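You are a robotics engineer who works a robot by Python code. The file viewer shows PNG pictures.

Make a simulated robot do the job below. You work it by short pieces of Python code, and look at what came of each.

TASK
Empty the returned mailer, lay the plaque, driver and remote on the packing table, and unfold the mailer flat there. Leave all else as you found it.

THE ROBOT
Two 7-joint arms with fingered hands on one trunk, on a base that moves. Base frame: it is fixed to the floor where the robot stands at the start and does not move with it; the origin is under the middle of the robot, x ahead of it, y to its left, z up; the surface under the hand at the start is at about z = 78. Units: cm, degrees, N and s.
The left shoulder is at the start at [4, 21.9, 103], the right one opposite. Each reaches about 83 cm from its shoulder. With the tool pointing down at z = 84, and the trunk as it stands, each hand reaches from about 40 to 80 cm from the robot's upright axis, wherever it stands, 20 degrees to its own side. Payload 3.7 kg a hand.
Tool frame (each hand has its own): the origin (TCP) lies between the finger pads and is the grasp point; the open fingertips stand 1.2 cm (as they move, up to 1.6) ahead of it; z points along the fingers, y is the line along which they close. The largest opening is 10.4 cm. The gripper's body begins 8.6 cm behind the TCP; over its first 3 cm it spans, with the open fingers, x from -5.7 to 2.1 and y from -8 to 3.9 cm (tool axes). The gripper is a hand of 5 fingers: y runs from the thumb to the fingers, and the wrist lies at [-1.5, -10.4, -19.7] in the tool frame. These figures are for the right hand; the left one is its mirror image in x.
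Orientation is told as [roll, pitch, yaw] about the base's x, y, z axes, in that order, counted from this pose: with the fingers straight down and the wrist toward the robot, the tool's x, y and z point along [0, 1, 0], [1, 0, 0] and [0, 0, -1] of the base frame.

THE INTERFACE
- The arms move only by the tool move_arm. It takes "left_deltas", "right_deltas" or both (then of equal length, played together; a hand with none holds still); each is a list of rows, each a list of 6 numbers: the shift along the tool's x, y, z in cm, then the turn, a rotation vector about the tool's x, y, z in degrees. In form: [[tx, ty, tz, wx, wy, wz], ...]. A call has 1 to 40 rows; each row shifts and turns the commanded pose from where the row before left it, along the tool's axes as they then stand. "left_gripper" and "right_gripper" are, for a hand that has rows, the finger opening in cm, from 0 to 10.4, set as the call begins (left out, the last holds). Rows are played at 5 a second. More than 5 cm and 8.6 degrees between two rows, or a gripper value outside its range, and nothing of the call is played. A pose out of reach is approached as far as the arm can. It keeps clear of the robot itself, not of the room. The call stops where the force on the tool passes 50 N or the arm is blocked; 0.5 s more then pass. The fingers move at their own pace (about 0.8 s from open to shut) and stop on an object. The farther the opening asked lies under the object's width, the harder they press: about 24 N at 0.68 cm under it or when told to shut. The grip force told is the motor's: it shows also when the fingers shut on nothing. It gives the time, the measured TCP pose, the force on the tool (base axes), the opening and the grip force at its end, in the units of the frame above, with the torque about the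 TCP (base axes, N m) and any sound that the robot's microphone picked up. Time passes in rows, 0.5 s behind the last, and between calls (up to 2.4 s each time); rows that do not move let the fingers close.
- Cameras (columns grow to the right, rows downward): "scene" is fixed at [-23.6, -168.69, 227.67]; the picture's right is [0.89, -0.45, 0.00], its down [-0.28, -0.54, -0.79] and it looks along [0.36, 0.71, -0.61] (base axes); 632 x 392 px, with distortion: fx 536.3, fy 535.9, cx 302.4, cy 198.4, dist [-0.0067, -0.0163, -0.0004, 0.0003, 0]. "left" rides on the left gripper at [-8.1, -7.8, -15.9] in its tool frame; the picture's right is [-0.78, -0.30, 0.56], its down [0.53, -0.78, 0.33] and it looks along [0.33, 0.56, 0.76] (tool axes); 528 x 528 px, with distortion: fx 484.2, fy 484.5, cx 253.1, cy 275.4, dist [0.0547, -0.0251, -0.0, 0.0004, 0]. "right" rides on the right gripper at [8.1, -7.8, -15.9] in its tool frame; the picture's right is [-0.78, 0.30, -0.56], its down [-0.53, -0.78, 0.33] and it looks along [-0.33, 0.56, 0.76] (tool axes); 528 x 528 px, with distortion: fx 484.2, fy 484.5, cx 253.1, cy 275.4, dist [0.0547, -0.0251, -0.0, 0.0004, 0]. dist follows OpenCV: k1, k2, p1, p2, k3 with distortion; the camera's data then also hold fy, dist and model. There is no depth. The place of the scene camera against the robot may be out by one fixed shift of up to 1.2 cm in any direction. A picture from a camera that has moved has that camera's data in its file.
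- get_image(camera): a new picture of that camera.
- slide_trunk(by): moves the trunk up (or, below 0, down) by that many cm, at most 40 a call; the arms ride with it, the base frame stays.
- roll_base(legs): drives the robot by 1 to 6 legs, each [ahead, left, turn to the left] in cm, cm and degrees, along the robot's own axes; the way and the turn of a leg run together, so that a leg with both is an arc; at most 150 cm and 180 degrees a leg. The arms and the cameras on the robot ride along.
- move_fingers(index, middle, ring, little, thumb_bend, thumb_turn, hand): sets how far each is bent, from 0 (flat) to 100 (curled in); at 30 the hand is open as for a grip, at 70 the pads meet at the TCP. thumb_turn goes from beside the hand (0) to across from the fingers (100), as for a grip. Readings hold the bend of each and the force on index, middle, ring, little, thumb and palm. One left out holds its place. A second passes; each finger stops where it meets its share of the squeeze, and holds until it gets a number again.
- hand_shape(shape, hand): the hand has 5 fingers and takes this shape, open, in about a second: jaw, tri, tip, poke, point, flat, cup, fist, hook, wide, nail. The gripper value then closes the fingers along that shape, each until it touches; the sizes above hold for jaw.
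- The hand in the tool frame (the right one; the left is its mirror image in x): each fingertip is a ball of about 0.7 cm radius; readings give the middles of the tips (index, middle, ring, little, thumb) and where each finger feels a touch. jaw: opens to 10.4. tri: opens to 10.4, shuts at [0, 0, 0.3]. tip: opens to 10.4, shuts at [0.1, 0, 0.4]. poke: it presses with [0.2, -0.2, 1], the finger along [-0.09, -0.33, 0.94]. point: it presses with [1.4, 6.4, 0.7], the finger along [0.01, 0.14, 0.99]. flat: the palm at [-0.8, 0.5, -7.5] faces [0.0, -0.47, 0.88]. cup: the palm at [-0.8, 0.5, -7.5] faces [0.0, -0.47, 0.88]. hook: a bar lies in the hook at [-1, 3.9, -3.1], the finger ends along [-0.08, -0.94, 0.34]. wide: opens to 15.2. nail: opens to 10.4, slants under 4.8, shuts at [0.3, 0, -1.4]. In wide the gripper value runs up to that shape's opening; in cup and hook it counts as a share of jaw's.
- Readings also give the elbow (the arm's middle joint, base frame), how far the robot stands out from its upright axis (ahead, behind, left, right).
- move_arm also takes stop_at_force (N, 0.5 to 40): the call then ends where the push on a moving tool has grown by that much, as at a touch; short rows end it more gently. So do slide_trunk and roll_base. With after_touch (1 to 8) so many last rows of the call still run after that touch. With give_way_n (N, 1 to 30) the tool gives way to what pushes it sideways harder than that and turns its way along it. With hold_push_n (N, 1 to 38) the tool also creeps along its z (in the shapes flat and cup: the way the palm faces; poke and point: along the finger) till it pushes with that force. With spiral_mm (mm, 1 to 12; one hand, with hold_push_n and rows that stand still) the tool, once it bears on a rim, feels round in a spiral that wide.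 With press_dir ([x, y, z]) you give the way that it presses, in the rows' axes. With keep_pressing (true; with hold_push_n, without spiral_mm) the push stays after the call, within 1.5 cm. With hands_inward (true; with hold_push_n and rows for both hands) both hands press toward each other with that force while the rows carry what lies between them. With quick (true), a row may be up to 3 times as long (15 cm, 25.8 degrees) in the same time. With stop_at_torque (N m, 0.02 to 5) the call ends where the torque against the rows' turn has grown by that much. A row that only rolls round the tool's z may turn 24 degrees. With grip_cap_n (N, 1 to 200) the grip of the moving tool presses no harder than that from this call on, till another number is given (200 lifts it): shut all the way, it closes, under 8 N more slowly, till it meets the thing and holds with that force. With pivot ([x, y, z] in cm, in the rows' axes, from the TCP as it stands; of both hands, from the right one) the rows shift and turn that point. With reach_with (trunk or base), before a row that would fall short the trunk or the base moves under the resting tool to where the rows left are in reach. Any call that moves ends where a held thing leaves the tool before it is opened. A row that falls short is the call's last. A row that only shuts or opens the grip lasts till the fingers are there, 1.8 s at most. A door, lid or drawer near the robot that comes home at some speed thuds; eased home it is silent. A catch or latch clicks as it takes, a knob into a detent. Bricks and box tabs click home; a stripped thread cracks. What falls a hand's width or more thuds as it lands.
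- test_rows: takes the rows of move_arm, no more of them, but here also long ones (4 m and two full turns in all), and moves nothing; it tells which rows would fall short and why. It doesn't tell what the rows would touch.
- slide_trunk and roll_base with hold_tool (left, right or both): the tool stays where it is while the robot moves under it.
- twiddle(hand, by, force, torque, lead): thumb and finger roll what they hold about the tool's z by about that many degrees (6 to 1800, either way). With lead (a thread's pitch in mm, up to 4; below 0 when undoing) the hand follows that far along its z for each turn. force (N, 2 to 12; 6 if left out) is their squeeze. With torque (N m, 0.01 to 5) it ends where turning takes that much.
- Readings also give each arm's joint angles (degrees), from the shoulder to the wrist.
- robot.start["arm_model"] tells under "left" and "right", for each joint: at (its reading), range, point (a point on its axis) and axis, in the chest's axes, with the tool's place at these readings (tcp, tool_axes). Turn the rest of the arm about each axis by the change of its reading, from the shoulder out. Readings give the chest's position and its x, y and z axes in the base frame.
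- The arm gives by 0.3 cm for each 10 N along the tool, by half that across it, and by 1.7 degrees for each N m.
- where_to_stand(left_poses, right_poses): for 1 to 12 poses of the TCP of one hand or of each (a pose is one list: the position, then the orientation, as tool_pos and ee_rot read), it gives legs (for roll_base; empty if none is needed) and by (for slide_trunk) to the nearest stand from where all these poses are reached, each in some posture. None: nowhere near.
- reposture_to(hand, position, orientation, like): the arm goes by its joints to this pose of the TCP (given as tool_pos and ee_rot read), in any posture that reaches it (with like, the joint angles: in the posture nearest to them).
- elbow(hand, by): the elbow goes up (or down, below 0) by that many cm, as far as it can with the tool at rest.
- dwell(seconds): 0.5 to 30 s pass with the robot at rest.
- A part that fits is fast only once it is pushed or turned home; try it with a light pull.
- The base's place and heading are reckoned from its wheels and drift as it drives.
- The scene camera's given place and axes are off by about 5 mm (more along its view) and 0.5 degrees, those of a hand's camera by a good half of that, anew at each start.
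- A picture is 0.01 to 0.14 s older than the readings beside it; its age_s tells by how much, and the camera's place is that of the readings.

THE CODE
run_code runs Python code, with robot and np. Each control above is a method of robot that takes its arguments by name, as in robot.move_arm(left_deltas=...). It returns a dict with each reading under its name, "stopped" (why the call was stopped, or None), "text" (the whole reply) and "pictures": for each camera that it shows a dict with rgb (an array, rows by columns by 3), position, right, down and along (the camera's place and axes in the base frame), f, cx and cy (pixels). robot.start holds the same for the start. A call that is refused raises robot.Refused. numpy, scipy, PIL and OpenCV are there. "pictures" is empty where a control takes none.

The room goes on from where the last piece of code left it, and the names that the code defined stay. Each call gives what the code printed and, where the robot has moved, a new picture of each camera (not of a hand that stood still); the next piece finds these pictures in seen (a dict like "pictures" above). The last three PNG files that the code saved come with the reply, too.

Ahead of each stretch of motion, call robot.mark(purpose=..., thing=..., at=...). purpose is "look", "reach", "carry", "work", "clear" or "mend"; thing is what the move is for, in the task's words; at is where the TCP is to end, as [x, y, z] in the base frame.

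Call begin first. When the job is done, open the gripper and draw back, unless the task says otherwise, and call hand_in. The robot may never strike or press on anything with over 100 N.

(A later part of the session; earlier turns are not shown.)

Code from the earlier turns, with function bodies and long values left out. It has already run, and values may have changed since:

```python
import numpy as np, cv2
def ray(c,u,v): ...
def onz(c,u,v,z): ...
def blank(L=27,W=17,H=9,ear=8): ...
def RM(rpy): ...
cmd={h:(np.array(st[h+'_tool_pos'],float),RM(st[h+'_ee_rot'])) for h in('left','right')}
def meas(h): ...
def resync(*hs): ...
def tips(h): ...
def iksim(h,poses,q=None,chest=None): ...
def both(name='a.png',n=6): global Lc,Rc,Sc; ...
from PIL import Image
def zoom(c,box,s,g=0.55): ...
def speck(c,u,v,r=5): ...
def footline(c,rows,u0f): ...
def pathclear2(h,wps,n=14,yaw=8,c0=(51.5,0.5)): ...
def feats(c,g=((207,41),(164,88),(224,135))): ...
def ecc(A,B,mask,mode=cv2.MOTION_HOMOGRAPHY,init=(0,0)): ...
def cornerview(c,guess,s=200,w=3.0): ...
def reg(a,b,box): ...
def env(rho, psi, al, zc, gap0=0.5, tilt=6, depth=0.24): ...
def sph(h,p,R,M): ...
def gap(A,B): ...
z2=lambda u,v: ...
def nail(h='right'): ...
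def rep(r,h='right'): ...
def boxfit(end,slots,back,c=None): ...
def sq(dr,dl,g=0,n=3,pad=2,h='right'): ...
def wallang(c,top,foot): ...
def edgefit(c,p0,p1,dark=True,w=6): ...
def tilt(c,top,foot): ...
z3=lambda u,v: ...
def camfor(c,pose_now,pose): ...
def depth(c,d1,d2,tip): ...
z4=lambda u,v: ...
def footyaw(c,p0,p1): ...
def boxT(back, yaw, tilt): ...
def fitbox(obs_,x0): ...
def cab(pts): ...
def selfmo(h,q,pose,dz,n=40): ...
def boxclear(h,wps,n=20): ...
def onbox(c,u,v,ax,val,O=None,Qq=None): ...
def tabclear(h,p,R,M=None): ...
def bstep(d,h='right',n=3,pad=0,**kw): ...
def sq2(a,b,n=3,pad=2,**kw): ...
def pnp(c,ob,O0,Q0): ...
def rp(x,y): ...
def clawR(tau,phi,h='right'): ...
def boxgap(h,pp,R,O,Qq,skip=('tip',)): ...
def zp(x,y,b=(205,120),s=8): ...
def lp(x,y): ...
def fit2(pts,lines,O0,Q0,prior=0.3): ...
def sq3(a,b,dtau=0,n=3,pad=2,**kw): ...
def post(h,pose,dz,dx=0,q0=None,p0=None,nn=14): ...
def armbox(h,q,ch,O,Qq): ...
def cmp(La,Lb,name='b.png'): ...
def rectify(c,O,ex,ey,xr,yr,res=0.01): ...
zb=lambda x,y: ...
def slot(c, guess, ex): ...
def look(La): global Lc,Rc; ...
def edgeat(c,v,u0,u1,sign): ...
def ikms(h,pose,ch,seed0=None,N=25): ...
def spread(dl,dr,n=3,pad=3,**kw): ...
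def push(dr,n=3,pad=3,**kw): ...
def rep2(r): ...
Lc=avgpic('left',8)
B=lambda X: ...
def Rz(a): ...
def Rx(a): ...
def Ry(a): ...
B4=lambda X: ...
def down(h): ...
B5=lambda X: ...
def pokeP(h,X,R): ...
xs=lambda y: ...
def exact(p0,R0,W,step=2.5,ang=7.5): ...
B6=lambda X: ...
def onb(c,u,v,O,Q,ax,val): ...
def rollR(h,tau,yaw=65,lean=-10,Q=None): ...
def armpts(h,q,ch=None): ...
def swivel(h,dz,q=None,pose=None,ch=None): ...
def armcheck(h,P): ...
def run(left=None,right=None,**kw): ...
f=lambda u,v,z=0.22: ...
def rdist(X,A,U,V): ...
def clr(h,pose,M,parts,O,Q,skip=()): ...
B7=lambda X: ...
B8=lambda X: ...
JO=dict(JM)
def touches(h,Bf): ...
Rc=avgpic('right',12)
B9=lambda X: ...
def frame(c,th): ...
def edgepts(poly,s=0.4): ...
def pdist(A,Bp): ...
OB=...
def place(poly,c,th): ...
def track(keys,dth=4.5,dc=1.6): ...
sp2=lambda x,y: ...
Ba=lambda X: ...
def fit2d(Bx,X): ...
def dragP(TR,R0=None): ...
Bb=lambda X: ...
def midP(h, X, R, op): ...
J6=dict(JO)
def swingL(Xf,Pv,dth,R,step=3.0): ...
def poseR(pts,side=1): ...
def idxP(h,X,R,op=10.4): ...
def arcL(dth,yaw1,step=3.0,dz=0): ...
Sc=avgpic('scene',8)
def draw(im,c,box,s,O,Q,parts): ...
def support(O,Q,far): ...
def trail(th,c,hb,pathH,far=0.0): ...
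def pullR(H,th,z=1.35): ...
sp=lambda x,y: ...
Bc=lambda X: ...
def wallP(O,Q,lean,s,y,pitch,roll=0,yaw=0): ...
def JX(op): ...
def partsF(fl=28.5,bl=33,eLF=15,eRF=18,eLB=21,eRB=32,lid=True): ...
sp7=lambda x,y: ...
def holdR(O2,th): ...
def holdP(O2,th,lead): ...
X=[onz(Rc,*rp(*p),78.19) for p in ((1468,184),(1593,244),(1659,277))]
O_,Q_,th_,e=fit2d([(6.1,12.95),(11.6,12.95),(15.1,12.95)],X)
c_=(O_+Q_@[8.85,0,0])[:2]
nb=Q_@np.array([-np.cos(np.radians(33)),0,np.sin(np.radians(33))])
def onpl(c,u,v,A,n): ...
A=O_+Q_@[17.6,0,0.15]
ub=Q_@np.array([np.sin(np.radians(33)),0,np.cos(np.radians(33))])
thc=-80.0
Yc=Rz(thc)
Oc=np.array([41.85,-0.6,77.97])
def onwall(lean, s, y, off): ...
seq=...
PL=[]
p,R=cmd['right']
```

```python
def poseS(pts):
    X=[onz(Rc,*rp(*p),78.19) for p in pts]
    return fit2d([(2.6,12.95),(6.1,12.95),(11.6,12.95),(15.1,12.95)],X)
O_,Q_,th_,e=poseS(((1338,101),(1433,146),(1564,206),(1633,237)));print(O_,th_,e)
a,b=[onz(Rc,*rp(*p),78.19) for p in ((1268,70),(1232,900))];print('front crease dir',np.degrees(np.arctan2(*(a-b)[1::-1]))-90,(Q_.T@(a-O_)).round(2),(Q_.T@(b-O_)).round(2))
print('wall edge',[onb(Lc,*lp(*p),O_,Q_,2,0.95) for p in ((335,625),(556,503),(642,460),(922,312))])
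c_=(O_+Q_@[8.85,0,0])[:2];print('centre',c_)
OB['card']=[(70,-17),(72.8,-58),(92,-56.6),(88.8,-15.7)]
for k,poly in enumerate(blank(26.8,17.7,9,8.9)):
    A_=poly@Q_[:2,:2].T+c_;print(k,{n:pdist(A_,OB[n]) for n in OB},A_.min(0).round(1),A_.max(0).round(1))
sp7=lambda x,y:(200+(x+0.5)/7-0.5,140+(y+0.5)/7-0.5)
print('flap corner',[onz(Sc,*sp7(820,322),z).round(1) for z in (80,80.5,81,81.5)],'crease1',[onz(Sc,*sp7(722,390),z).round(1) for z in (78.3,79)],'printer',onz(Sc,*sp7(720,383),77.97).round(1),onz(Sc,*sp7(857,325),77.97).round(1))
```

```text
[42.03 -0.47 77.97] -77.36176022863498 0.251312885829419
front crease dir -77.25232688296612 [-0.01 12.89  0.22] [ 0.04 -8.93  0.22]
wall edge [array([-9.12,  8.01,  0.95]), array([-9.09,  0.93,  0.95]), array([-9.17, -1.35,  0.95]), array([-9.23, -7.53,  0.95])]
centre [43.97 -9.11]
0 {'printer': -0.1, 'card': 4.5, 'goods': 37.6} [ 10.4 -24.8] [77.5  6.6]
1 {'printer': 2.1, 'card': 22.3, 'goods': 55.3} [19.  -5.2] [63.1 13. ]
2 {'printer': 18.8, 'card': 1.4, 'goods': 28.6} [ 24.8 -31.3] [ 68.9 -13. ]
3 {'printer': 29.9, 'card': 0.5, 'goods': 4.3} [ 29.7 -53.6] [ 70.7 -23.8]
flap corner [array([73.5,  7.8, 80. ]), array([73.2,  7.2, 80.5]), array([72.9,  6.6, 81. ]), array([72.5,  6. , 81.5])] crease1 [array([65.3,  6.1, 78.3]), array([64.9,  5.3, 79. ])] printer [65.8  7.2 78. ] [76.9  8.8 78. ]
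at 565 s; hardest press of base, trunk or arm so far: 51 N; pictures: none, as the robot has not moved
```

```python
thc=-77.3;Yc=Rz(thc);Oc=np.array([42.03,-0.47,77.97])
def hingeP(h,A,u,n,w,s,t,R,M,ref,extra=0.0,keys=None):
    """TCP pose: finger ref over the point A+s*u+t*w of a panel (box frame), the nearest part of the hand just touching it (+extra)"""
    S=sph(h,np.zeros(3),Yc.T@R,M);c0=S[ref][0]
    k=min((k for k in S if keys is None or k in keys),key=lambda k:(S[k][0]-c0)@n-S[k][1])
    off=-((S[k][0]-c0)@n-S[k][1])+0.11+extra
    return (Oc+Yc@(np.array(A)+s*u+t*np.array(w)+off*n-c0),R),k
def backP(ln,R,s=5,y=5,extra=0):
    a=np.radians(ln);return hingeP('right',[17.6,0,0.15],np.array([np.sin(a),0,np.cos(a)]),np.array([-np.cos(a),0,np.sin(a)]),[0,1,0],s,y,R,J6,'m',extra)
Rb=lambda yaw,pit=3:RM([0,pit,yaw])
PB=[]
for ln,yw,ex in ((33,-5,1.2),(34,-4,0),(41,-3,0),(48,-2,0),(55,0,0),(62,2,0),(69,4,0),(76,6,0),(82,8,0)):
    p,k=backP(ln,Rb(yw),extra=ex);PB.append(p);pcs=partsF(fl=88,bl=ln,eRB=25)
    print(ln,k,Bc(p[0]),p[0].round(1),clr('right',p,J6,{n:v for n,v in pcs.items() if n!='back'},Oc,Yc))
p,R=meas('right');Pa=exact(p,R,[(p+[0,0,1.2]+Yc@[1.5,0.3,0],R,1.5),(PB[0][0],PB[0][1],3.2)])
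print(len(Pa),armcheck('right',Pa+PB),iksim('right',Pa+PB)[-1])
```

```text
33 l [15.17  1.74  6.97] [ 47.1 -14.9  84.9] (1.4, 'l', 'lid')
34 l [16.36  1.71  6.27] [ 47.3 -16.1  84.2] (0.4, 'l', 'lid')
41 l [17.37  1.67  5.87] [ 47.5 -17.   83.8] (0.2, 'l', 'lid')
48 r [18.21  1.63  5.4 ] [ 47.6 -17.9  83.4] (0.3, 'l', 'lid')
55 r [18.97  1.57  4.89] [ 47.7 -18.6  82.9] (0.4, 'l', 'lid')
62 r [19.65  1.5   4.29] [ 47.8 -19.3  82.3] (0.7, 'l', 'lid')
69 r [20.24  1.44  3.61] [ 47.9 -19.9  81.6] (0.9, 'l', 'lid')
76 r [20.72  1.39  2.86] [ 47.9 -20.4  80.8] (1.1, 'l', 'lid')
82 m [21.03  1.33  2.35] [ 48.  -20.7  80.3] (1.5, 'l', 'lid')
7 (np.float64(43.3), 16.5, np.float64(22.2), np.float64(0.001)) (array([ 50.24,  18.01, -47.66,  67.31,  30.64, -65.12,  26.04]), array([ 13.19, -37.62,  98.83]), np.float64(7.506187812410775e-07))
at 565 s; hardest press of base, trunk or arm so far: 51 N; pictures: none, as the robot has not moved
```

```python
p,R=cmd['left']
robot.mark(purpose='work',thing="mailer: press the front wall flat",at=(p+[0,0,-0.5]).round(1).tolist())
r=run(left=[(p+[0,0,-0.25],R),(p+[0,0,-0.45],R)],pad=3,hold_push_n=10,keep_pressing=True,press_dir=down('left'))
print(touches('left',Bc))
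resync('right');p,R=cmd['right'];Pa=exact(p,R,[(p+[0,0,1.2]+Yc@[1.5,0.3,0],R,2),(PB[0][0],PB[0][1],3.2)])
robot.mark(purpose='reach',thing="mailer's back wall",at=PB[0][0].round(1).tolist())
r=run(right=Pa)
robot.mark(purpose='work',thing="mailer: unfold the back wall and lid",at=PB[-1][0].round(1).tolist())
r=run(right=PB[1:],stop_at_force=10)
print(touches('left',Bc),touches('right',Bc))
both('a.png')
Image.fromarray(zoom(Sc,(200,140,440,340),6,0.8)).save('s.png')
```

```text
left wall/cabinet/table clearance of arm axis, err (np.float64(12.8), 72.1, np.float64(22.5), np.float64(0.0))
t 566.8 stopped None
left pos [43.35, 11.51, 79.93] rot [0.4, 3.6, -72.4] F [-1.1, 2.1, 10.5] T [-0.51, -0.26, -0.06] open 10.21 grip 0.1 ff [0.0, 10.2, 0.0, 0.0, 0.1, 0.0]
   q [51.0, 24.8, -38.5, 56.5, 72.2, -75.5, -61.0] elbow [13.13, 26.75, 100.63]
right pos [38.91, -3.25, 79.8] rot [0.5, 3.5, -10.7] F [-1.3, -0.3, 4.7] T [-0.04, -0.13, -0.04] open 5.99 grip 0.0 ff [0.0, 4.8, 0.0, 0.0, 0.1, 0.0]
   q [45.2, -1.8, -57.1, 74.3, 6.4, -86.7, 64.4] elbow [12.41, -26.66, 96.09]
    left_touch: [-, [0.8, 5.98, 1.14], -, -, -] | right_touch: [-, [-1.02, 3.67, 1.21], -, -, -] | left joints allow a turn about the tool's z of: [30.0, -140.0] | hardest press of base, trunk or arm so far: 51 N | stops so far: 3, the hardest at 52 N
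[(1, 10.2, [-5.59, 5.23, 0.45])]
right wall/cabinet/table clearance of arm axis, err (np.float64(44.1), 21.0, np.float64(23.8), np.float64(0.0))
t 568.5 stopped None
left pos [43.36, 11.53, 79.94] rot [0.5, 3.7, -72.6] F [-2.3, 3.2, 10.1] T [-0.51, -0.25, -0.07] open 10.34 grip 0.0 ff [0.0, 9.7, 0.0, 0.0, 0.0, 0.1]
   q [50.9, 25.0, -38.5, 56.8, 72.3, -75.7, -61.0] elbow [13.11, 26.74, 100.11]
right pos [47.31, -14.93, 84.39] rot [0.3, 3.5, -4.9] F [0.2, 0.1, -0.7] T [0.0, -0.01, -0.03] open 5.96 grip 0.1 ff [0.0, 0.0, 0.0, 0.0, 0.0, 0.0]
   q [52.8, 9.5, -47.6, 70.1, 19.3, -78.9, 44.3] elbow [14.83, -33.0, 99.21]
    left_touch: [-, [0.78, 6.31, 1.1], -, -, -] | right joints allow a turn about the tool's z of: [60.0, -80.0] | hardest press of base, trunk or arm so far: 51 N | stops so far: 3, the hardest at 52 N
right wall/cabinet/table clearance of arm axis, err (np.float64(56.4), 16.6, np.float64(22.2), np.float64(0.001))
t 572.6 stopped None
left pos [43.59, 11.5, 79.92] rot [0.4, 3.7, -72.3] F [-1.2, 1.1, 8.7] T [-0.48, -0.23, -0.04] open 10.34 grip 0.0 ff [0.1, 9.2, 0.0, 0.1, 0.1, 0.1]
   q [50.8, 24.9, -38.5, 56.7, 72.2, -75.4, -61.0] elbow [12.95, 26.51, 100.09]
right pos [47.96, -20.87, 79.98] rot [0.2, 3.1, 8.1] F [-0.9, 0.2, 0.6] T [0.02, 0.01, 0.0] open 5.92 grip 0.0 ff [0.0, 0.3, 0.0, 0.0, 0.0, 0.2]
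   q [49.7, 17.9, -47.2, 67.2, 30.4, -64.7, 25.6] elbow [13.21, -37.82, 98.5]
    left_touch: [-, [0.81, 6.22, 1.03], -, -, -] | right joints allow a turn about the tool's z of: [80.0, -60.0] | hardest press of base, trunk or arm so far: 51 N | stops so far: 3, the hardest at 52 N
[(1, 9.2, [-5.29, 5.5, 0.53])] [(1, 0.3, [22.51, 4.81, 0.6])]
at 573 s; hardest press of base, trunk or arm so far: 51 N; pictures: scene, right, left, a.png, s.png
```

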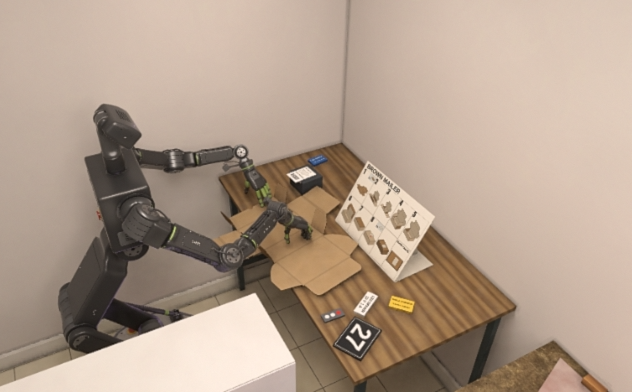

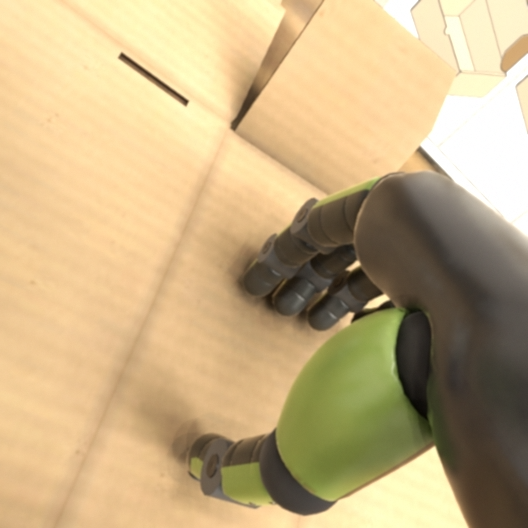

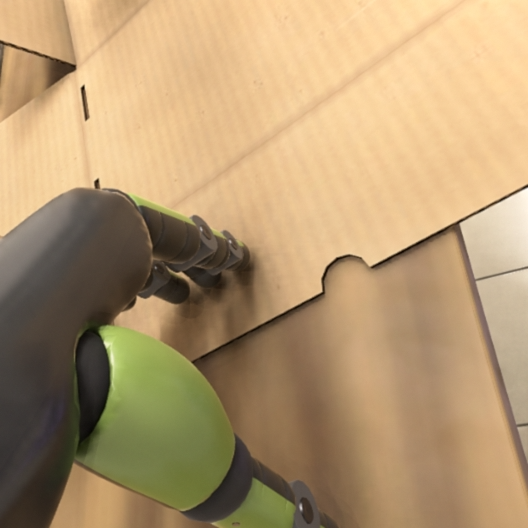

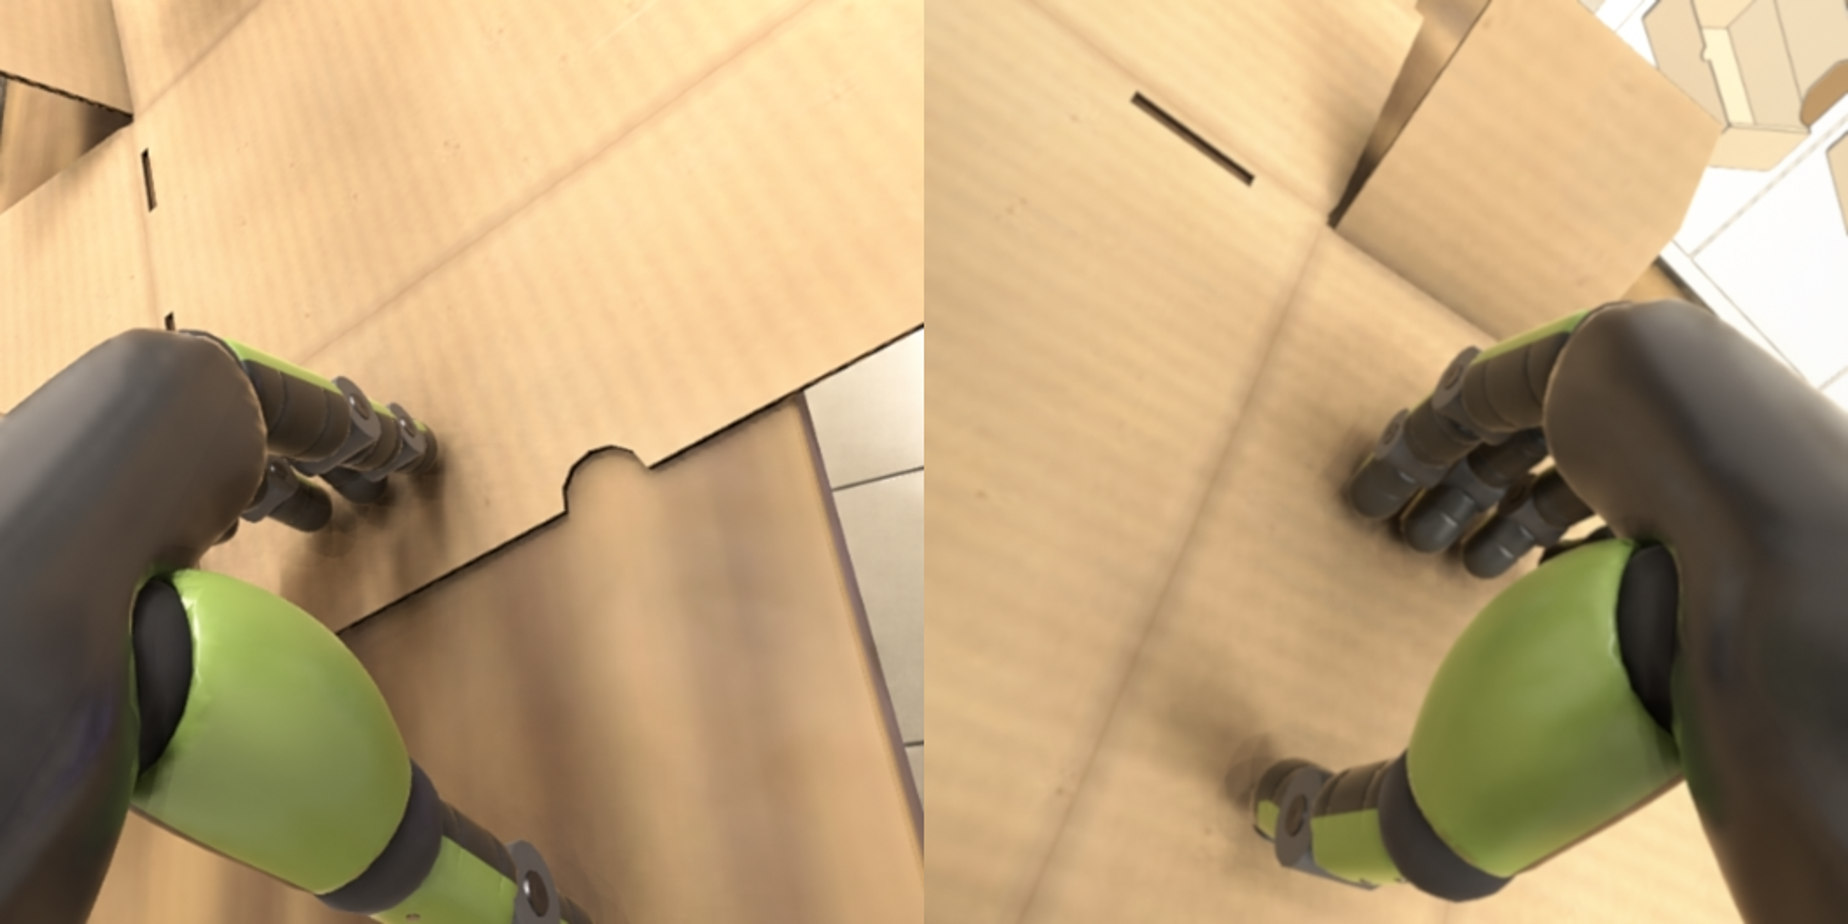

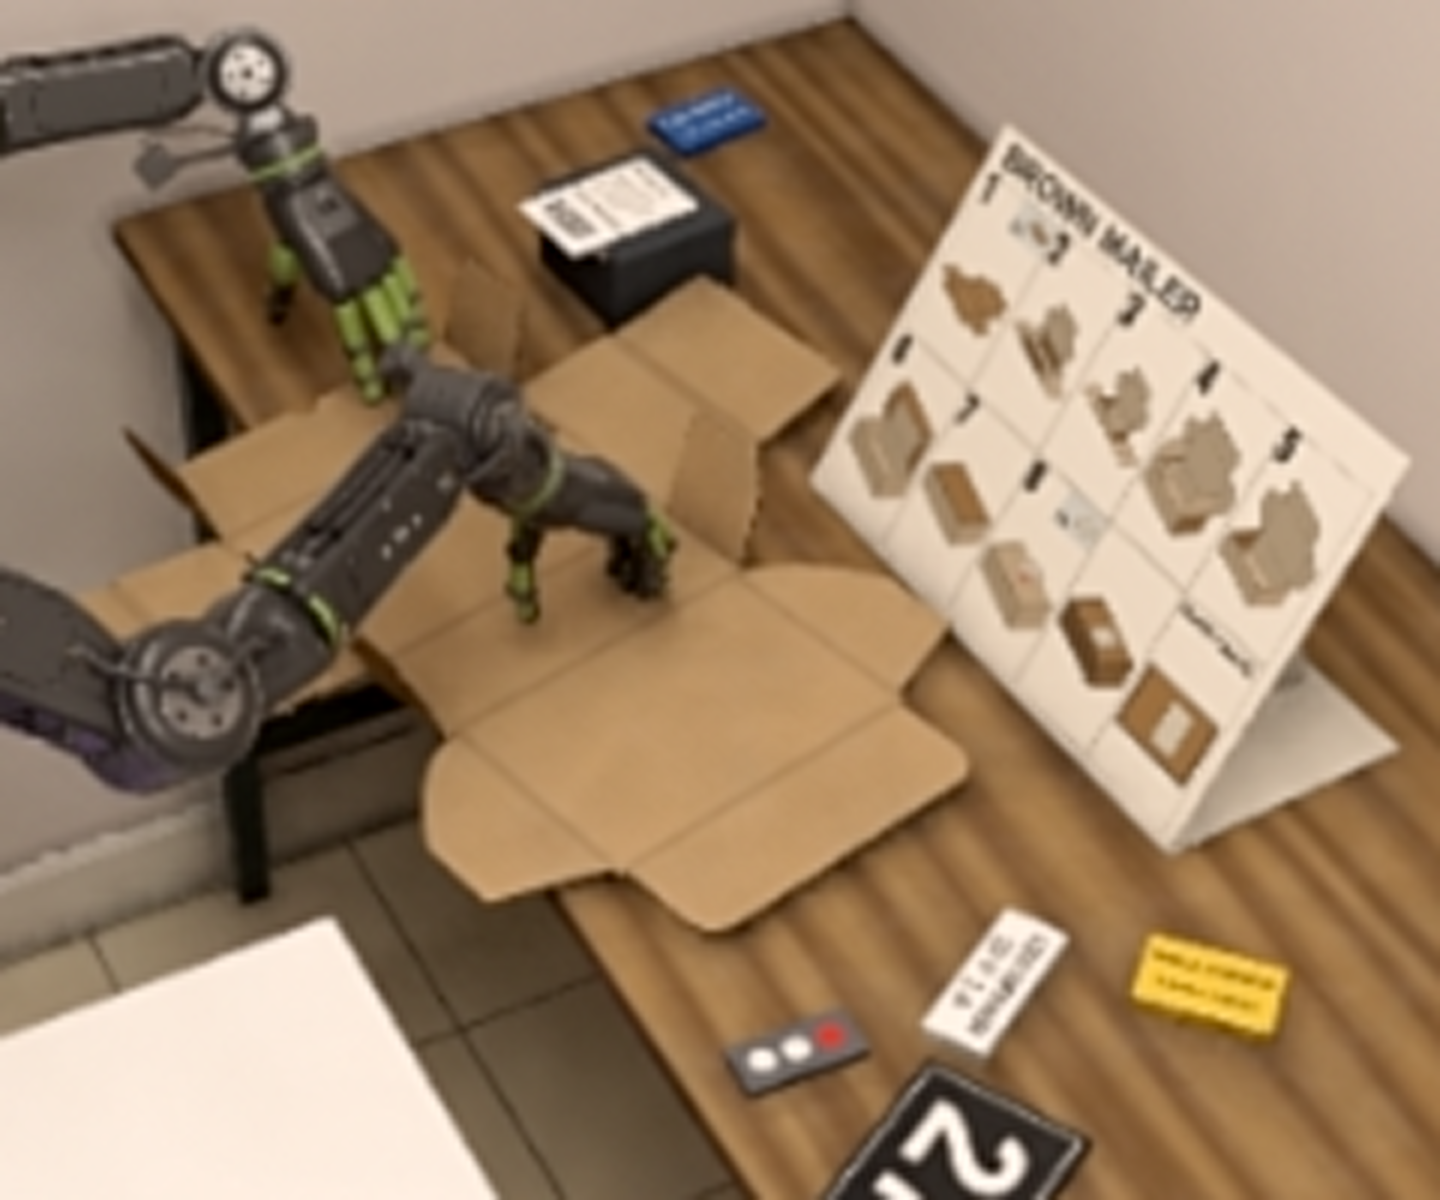

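```python
resync('right')
X=[onz(Rc,*rp(*p),78.19) for p in ((1135,96),(1251,181))]+[onz(Lc,*lp(*p),78.19) for p in ((146,151),(152,209))]
print([Bc(x) for x in X],Bc(onz(Rc,*rp(1330,222),78.19)),Bc(onz(Rc,*rp(1022,920),78.19)))
print('card edge',[onz(Rc,*rp(*p),77.97).round(1) for p in ((1655,262),(1700,303))])
box=(200,140,440,340)
im=zoom(Sc,box,6,0.8);pcs=partsF(fl=90,bl=86,eLF=15,eRF=20,eLB=21,eRB=30)
pcs['near']=((0,-13.4,0.1),(17.7,0,0),(0,-9,0));pcs['near2']=((0.5,-22.4,0.1),(16.7,0,0),(0,-9.1,0));pcs['far']=((0,13.4,0.1),(17.7,0,0),(0,9,0));pcs['far2']=((0.5,22.4,0.1),(16.7,0,0),(0,9.1,0))
draw(im,Sc,box,6,Oc,Yc,pcs);Image.fromarray(im).save('s.png')
def earP(h,xc,sg,e,R,M,ref,s=6,extra=0,keys=None):
    a=np.radians(e);return hingeP(h,[xc,13*sg,0.15],np.array([0,sg*np.sin(a),np.cos(a)]),np.array([0,-sg*np.cos(a),np.sin(a)]),[1,0,0],s,0,R,M,ref,extra,keys)
PE=[]
for e,pit,ex in ((20,0,1.8),(22,0,0),(36,-2,0),(50,-4,0),(64,-7,0),(78,-10,0),(92,-13,0),(104,-16,0),(112,-18,0)):
    p,k=earP('left',-4.6,-1,e,RM([0,pit,-22]),JO,'t',extra=ex,keys=('t','tI'));PE.append(p)
    print(e,k,p[0].round(1),Bc(sph('left',*p,JO)['t'][0]),Bc(sph('left',*p,JO)['m'][0]))
p,R=meas('left');Pa=exact(p,R,[(p+[0,0,1.5],R,1.5),(PE[0][0],PE[0][1],3)])
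o_=iksim('left',Pa+PE);print(len(Pa),armcheck('left',Pa+PE));print([x[1].round().tolist() for x in o_[::2]],o_[-1][0].round())
print(min(clr('left',p,JO,{k:v for k,v in pcs.items() if k.startswith('ear')},Oc,Yc) for p in Pa),min(gap(sph('left',*p,JO),sph('right',*cmd['right'],J6))[0] for p in Pa+PE))
```

```text
[array([11.39, 12.99,  0.22]), array([14.98, 12.94,  0.22]), array([14.71, 12.54,  0.22]), array([11.35, 12.72,  0.22])] [17.51 13.45  0.22] [17.22 -5.51  0.22]
card edge [array([ 70.6, -25.4,  78. ]), array([ 71. , -28.2,  78. ])]
20 t [34.3 -1.  84.9] [ -4.6  -12.6    6.68] [ 1.27 -2.19  6.48]
22 t [32.4 -1.4 84.2] [ -4.6  -14.5    6.02] [ 1.27 -4.09  5.82]
36 t [31.1 -1.7 83.9] [ -4.6  -15.87   5.48] [ 1.27 -5.46  5.7 ]
50 t [29.9 -2.  83.2] [ -4.6  -17.08   4.63] [ 1.26 -6.68  5.26]
64 t [28.9 -2.2 82.4] [ -4.6  -18.04   3.51] [ 1.23 -7.68  4.76]
78 t [28.2 -2.3 81.4] [ -4.6  -18.7    2.19] [ 1.19 -8.41  4.06]
92 t [27.8 -2.3 80.3] [ -4.6  -19.02   0.75] [ 1.12 -8.83  3.23]
104 t [27.8 -2.3 79.3] [ -4.6  -19.02  -0.52] [ 1.04 -8.94  2.57]
112 t [27.8 -2.2 78.7] [ -4.6  -18.87  -1.35] [ 0.97 -8.88  2.14]
8 (np.float64(11.2), 58.0, np.float64(23.6), np.float64(0.001))
[[13.0, 27.0, 101.0], [10.0, 28.0, 98.0], [8.0, 28.0, 96.0], [7.0, 25.0, 93.0], [6.0, 23.0, 92.0], [4.0, 24.0, 91.0], [0.0, 25.0, 90.0], [-3.0, 26.0, 89.0], [-6.0, 27.0, 89.0]] [  7.  25. -42. 118.  -4. -56.  33.]
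(1.8, 't', 'earRF') (7.7, 'iM', 'cam')
at 573 s; hardest press of base, trunk or arm so far: 51 N; pictures: s.png
```

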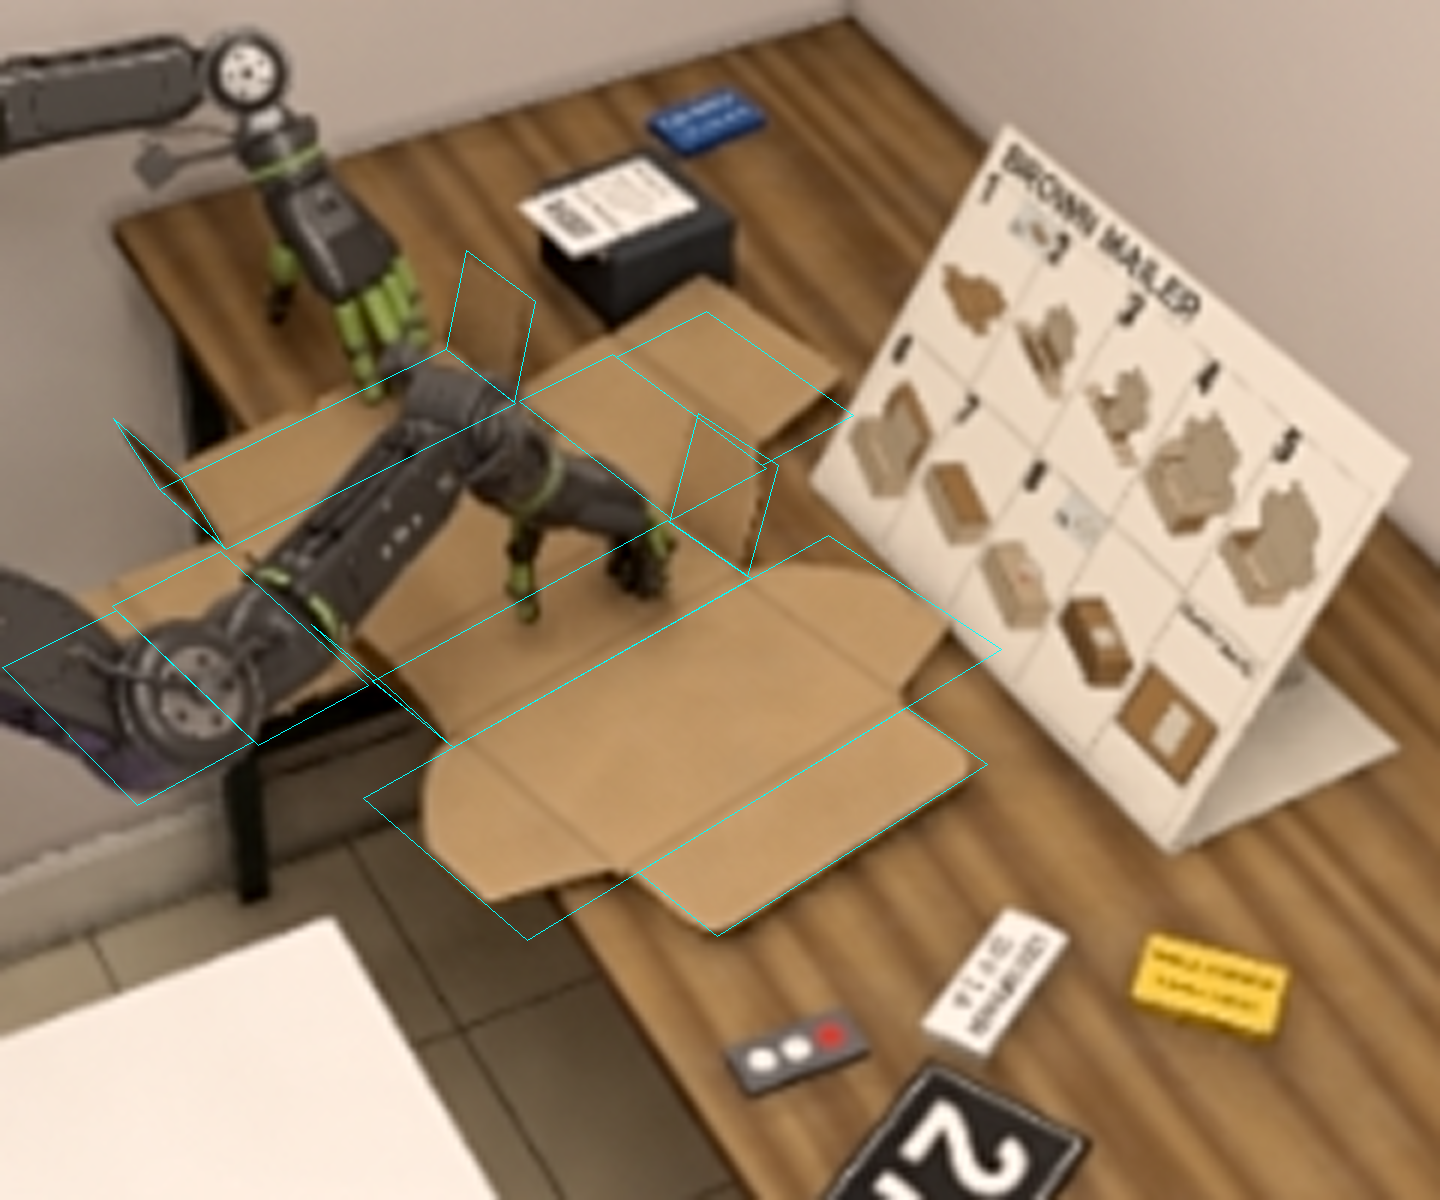

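```python
p,R=cmd['right']
robot.mark(purpose='work',thing="mailer: press the back wall flat",at=(p+[0,0,-0.4]).round(1).tolist())
r=run(right=[(p+[0,0,-0.2],R),(p+[0,0,-0.4],R)],pad=3,hold_push_n=12,keep_pressing=True,press_dir=down('right'))
print(touches('right',Bc))
PE=[earP('left',-4.0,-1,e,RM([0,pit,-22]),JO,'t',extra=ex,keys=('t','tI'))[0] for e,pit,ex in ((20,0,2.0),(22,0,0),(36,-2,0),(50,-4,0),(64,-7,0),(78,-10,0),(92,-13,0),(104,-16,0),(112,-18,0))]
resync('left');p,R=cmd['left'];Pa=exact(p,R,[(p+[0,0,2.2]+Yc@[0.5,-1,0],R,2.5),(PE[0][0]+[0,0,0.5],PE[0][1],3)])
robot.mark(purpose='reach',thing="mailer's near front ear",at=PE[0][0].round(1).tolist())
r=run(left=Pa);resync('left')
both('a.png')
Image.fromarray(zoom(Sc,(200,140,440,340),6,0.8)).save('s.png')
```

```text
right wall/cabinet/table clearance of arm axis, err (np.float64(63.2), 16.7, np.float64(21.7), np.float64(0.0))
t 574.1 stopped None
left pos [43.54, 11.49, 79.88] rot [0.5, 3.5, -72.3] F [0.0, 1.8, 9.3] T [-0.48, -0.25, 0.04] open 10.28 grip 0.0 ff [0.0, 9.4, 0.0, 0.0, 0.0, 0.0]
   q [50.9, 24.7, -38.4, 56.1, 72.2, -75.1, -61.4] elbow [13.35, 26.51, 100.17]
right pos [48.27, -20.87, 79.74] rot [0.4, 1.6, 8.2] F [-3.3, -1.9, 13.6] T [0.07, -0.42, -0.04] open 5.84 grip 0.0 ff [9.1, 4.6, 0.0, 0.0, 0.0, 0.0]
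   q [49.1, 17.7, -47.1, 66.4, 29.5, -62.5, 25.7] elbow [12.78, -37.67, 98.38]
    left_touch: [-, [0.85, 6.15, 1.14], -, -, -] | right_touch: [[1.01, 3.84, 1.19], [-0.91, 3.47, 1.18], -, -, -] | right joints allow a turn about the tool's z of: [80.0, -60.0] | hardest press of base, trunk or arm so far: 51 N | stops so far: 3, the hardest at 52 N
[(0, 9.1, [20.56, 5.48, 0.48]), (1, 4.6, [22.44, 4.96, 0.49])]
left wall/cabinet/table clearance of arm axis, err (np.float64(11.1), 58.9, np.float64(24.0), np.float64(0.001))
t 576.2 stopped None
left pos [34.41, -1.5, 84.79] rot [0.8, 0.8, -21.8] F [0.8, -0.1, -0.4] T [-0.01, 0.0, 0.02] open 10.32 grip 0.1 ff [0.0, 0.0, 0.0, 0.0, 0.1, 0.0]
   q [34.6, 19.8, -42.8, 106.1, 22.7, -83.9, 27.1] elbow [7.49, 23.95, 93.5]
right pos [48.23, -20.8, 79.52] rot [0.3, 1.8, 8.2] F [-1.1, -0.5, 11.3] T [0.01, -0.44, -0.05] open 6.1 grip 0.0 ff [2.7, 9.1, 0.1, 0.0, 0.0, 0.0]
   q [49.1, 17.7, -47.2, 66.7, 29.6, -62.8, 25.7] elbow [12.77, -37.92, 98.59]
    right_touch: [[0.9, 4.38, 1.17], [-0.89, 3.54, 1.19], -, -, -] | left joints allow a turn about the tool's z of: [190.0, -70.0] | hardest press of base, trunk or arm so far: 51 N | stops so far: 3, the hardest at 52 N
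at 576 s; hardest press of base, trunk or arm so far: 51 N; pictures: scene, right, left, a.png, s.png
```

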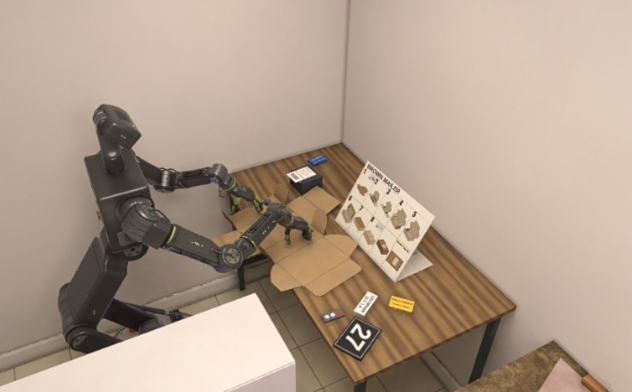

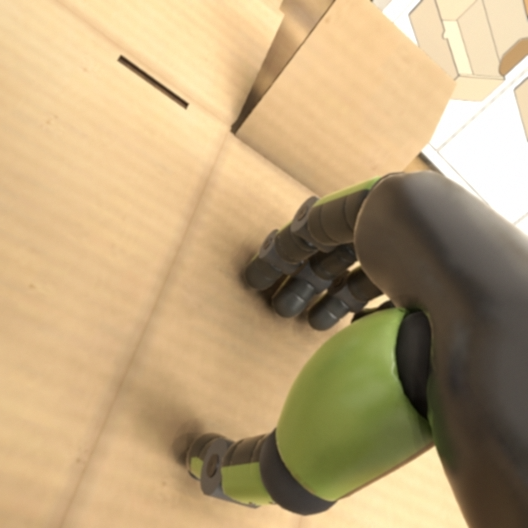

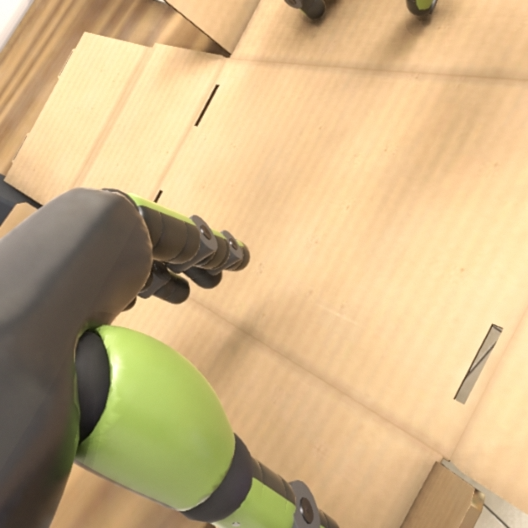

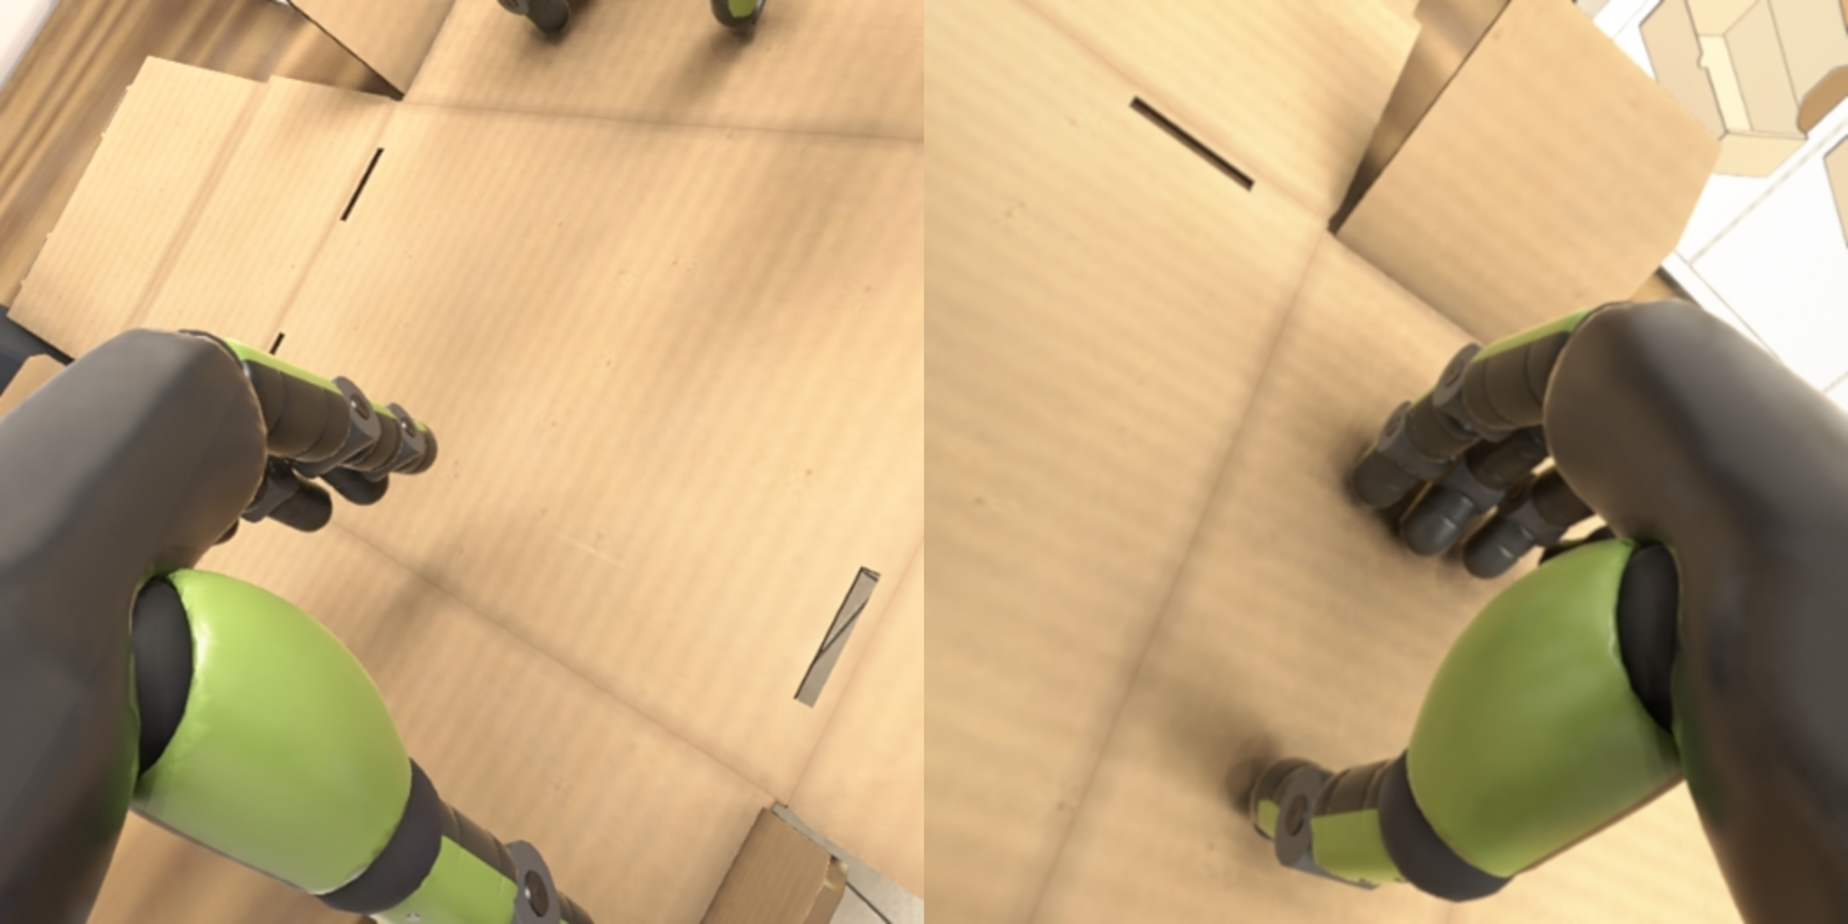

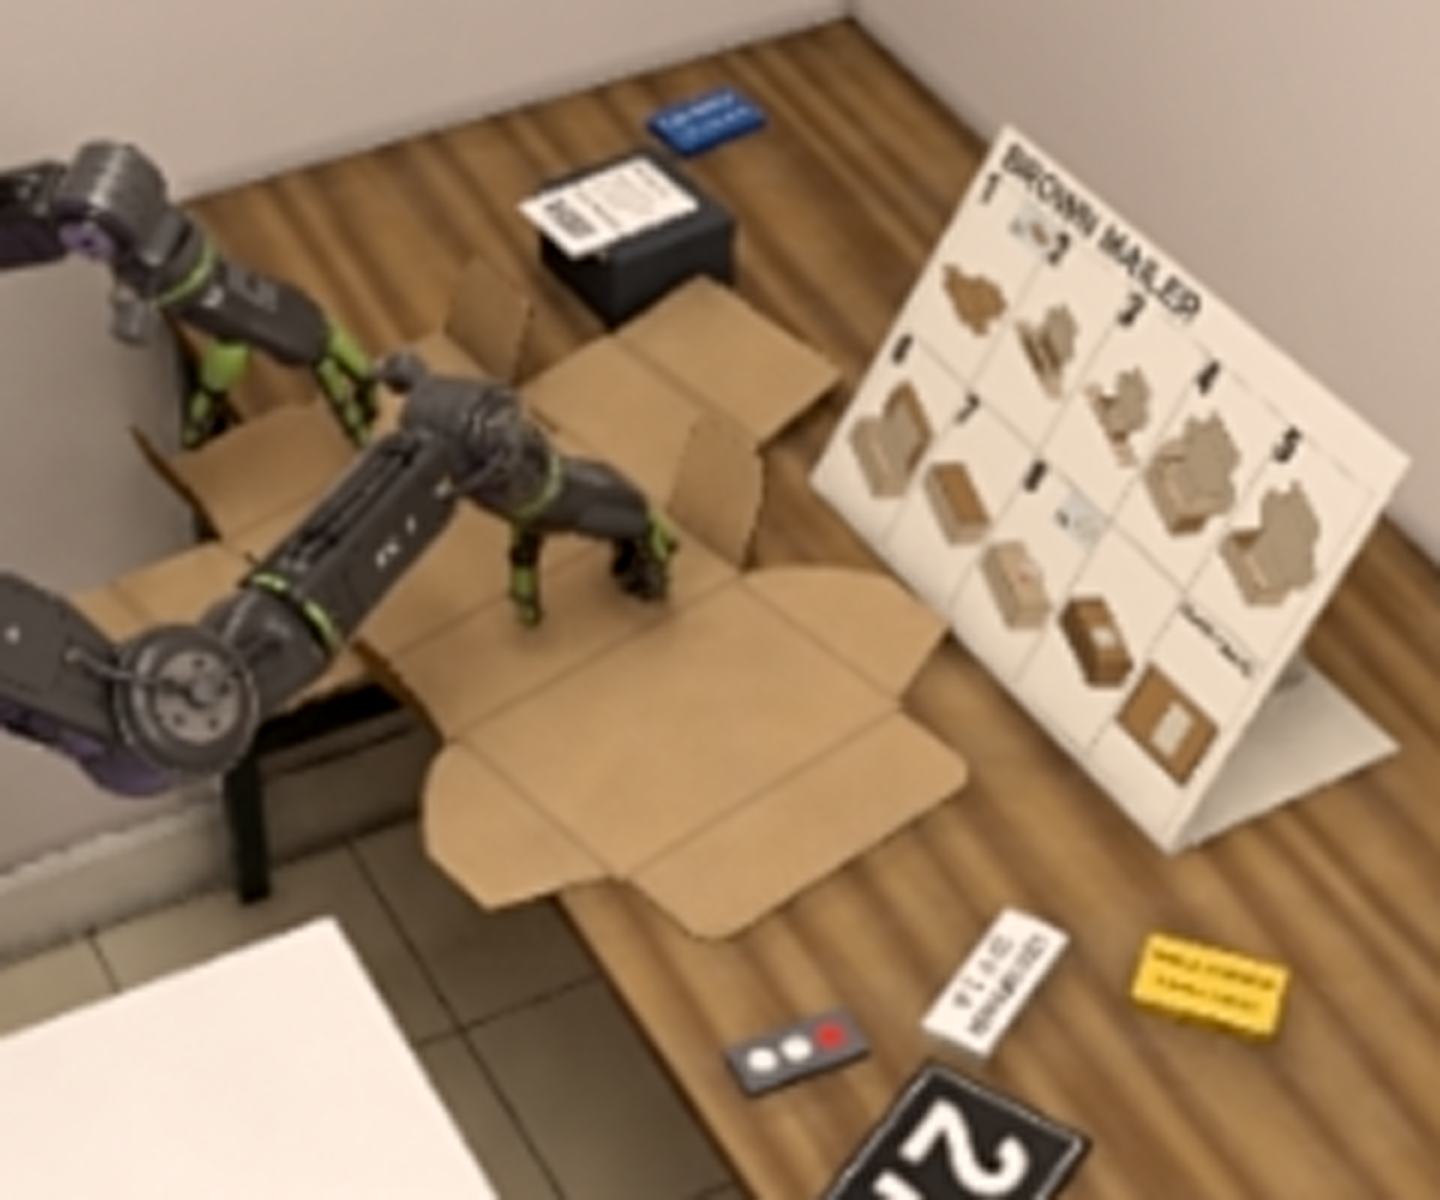

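```python
robot.mark(purpose='work',thing="mailer: unfold the near front ear",at=PE[-1][0].round(1).tolist())
r=run(left=PE[1:],stop_at_force=5)
print(touches('left',Bc))
both('a.png')
Image.fromarray(zoom(Sc,(200,140,440,340),6,0.8)).save('s.png')
```

```text
left wall/cabinet/table clearance of arm axis, err (np.float64(11.8), 57.4, np.float64(26.8), np.float64(0.0))
t 580.9 stopped None
left pos [27.89, -3.01, 78.75] rot [-0.2, -17.6, -22.3] F [-0.2, 0.2, 0.1] T [-0.01, 0.03, 0.03] open 9.67 grip 0.0 ff [0.1, 0.1, 0.0, 0.0, 0.5, 0.0]
   q [11.3, 27.1, -47.3, 117.5, -3.7, -57.5, 38.3] elbow [-3.71, 27.98, 89.07]
right pos [48.19, -20.82, 79.52] rot [0.1, 1.8, 8.2] F [-1.9, -0.5, 11.3] T [-0.06, -0.42, -0.04] open 5.96 grip 0.0 ff [0.1, 11.8, 0.1, 0.0, 0.0, 0.0]
   q [49.2, 17.6, -47.2, 66.6, 29.4, -62.9, 25.7] elbow [12.35, -37.65, 98.62]
    left_touch: [-, -, -, -, [0.2, -5.93, 0.75]] | right_touch: [-, [-0.96, 3.69, 1.29], -, -, -] | left joints allow a turn about the tool's z of: [290.0, -60.0] | hardest press of base, trunk or arm so far: 51 N | stops so far: 3, the hardest at 52 N
[(4, 0.5, [-3.9, -18.68, -1.73])]
at 582 s; hardest press of base, trunk or arm so far: 51 N; pictures: scene, left, a.png, s.png
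```

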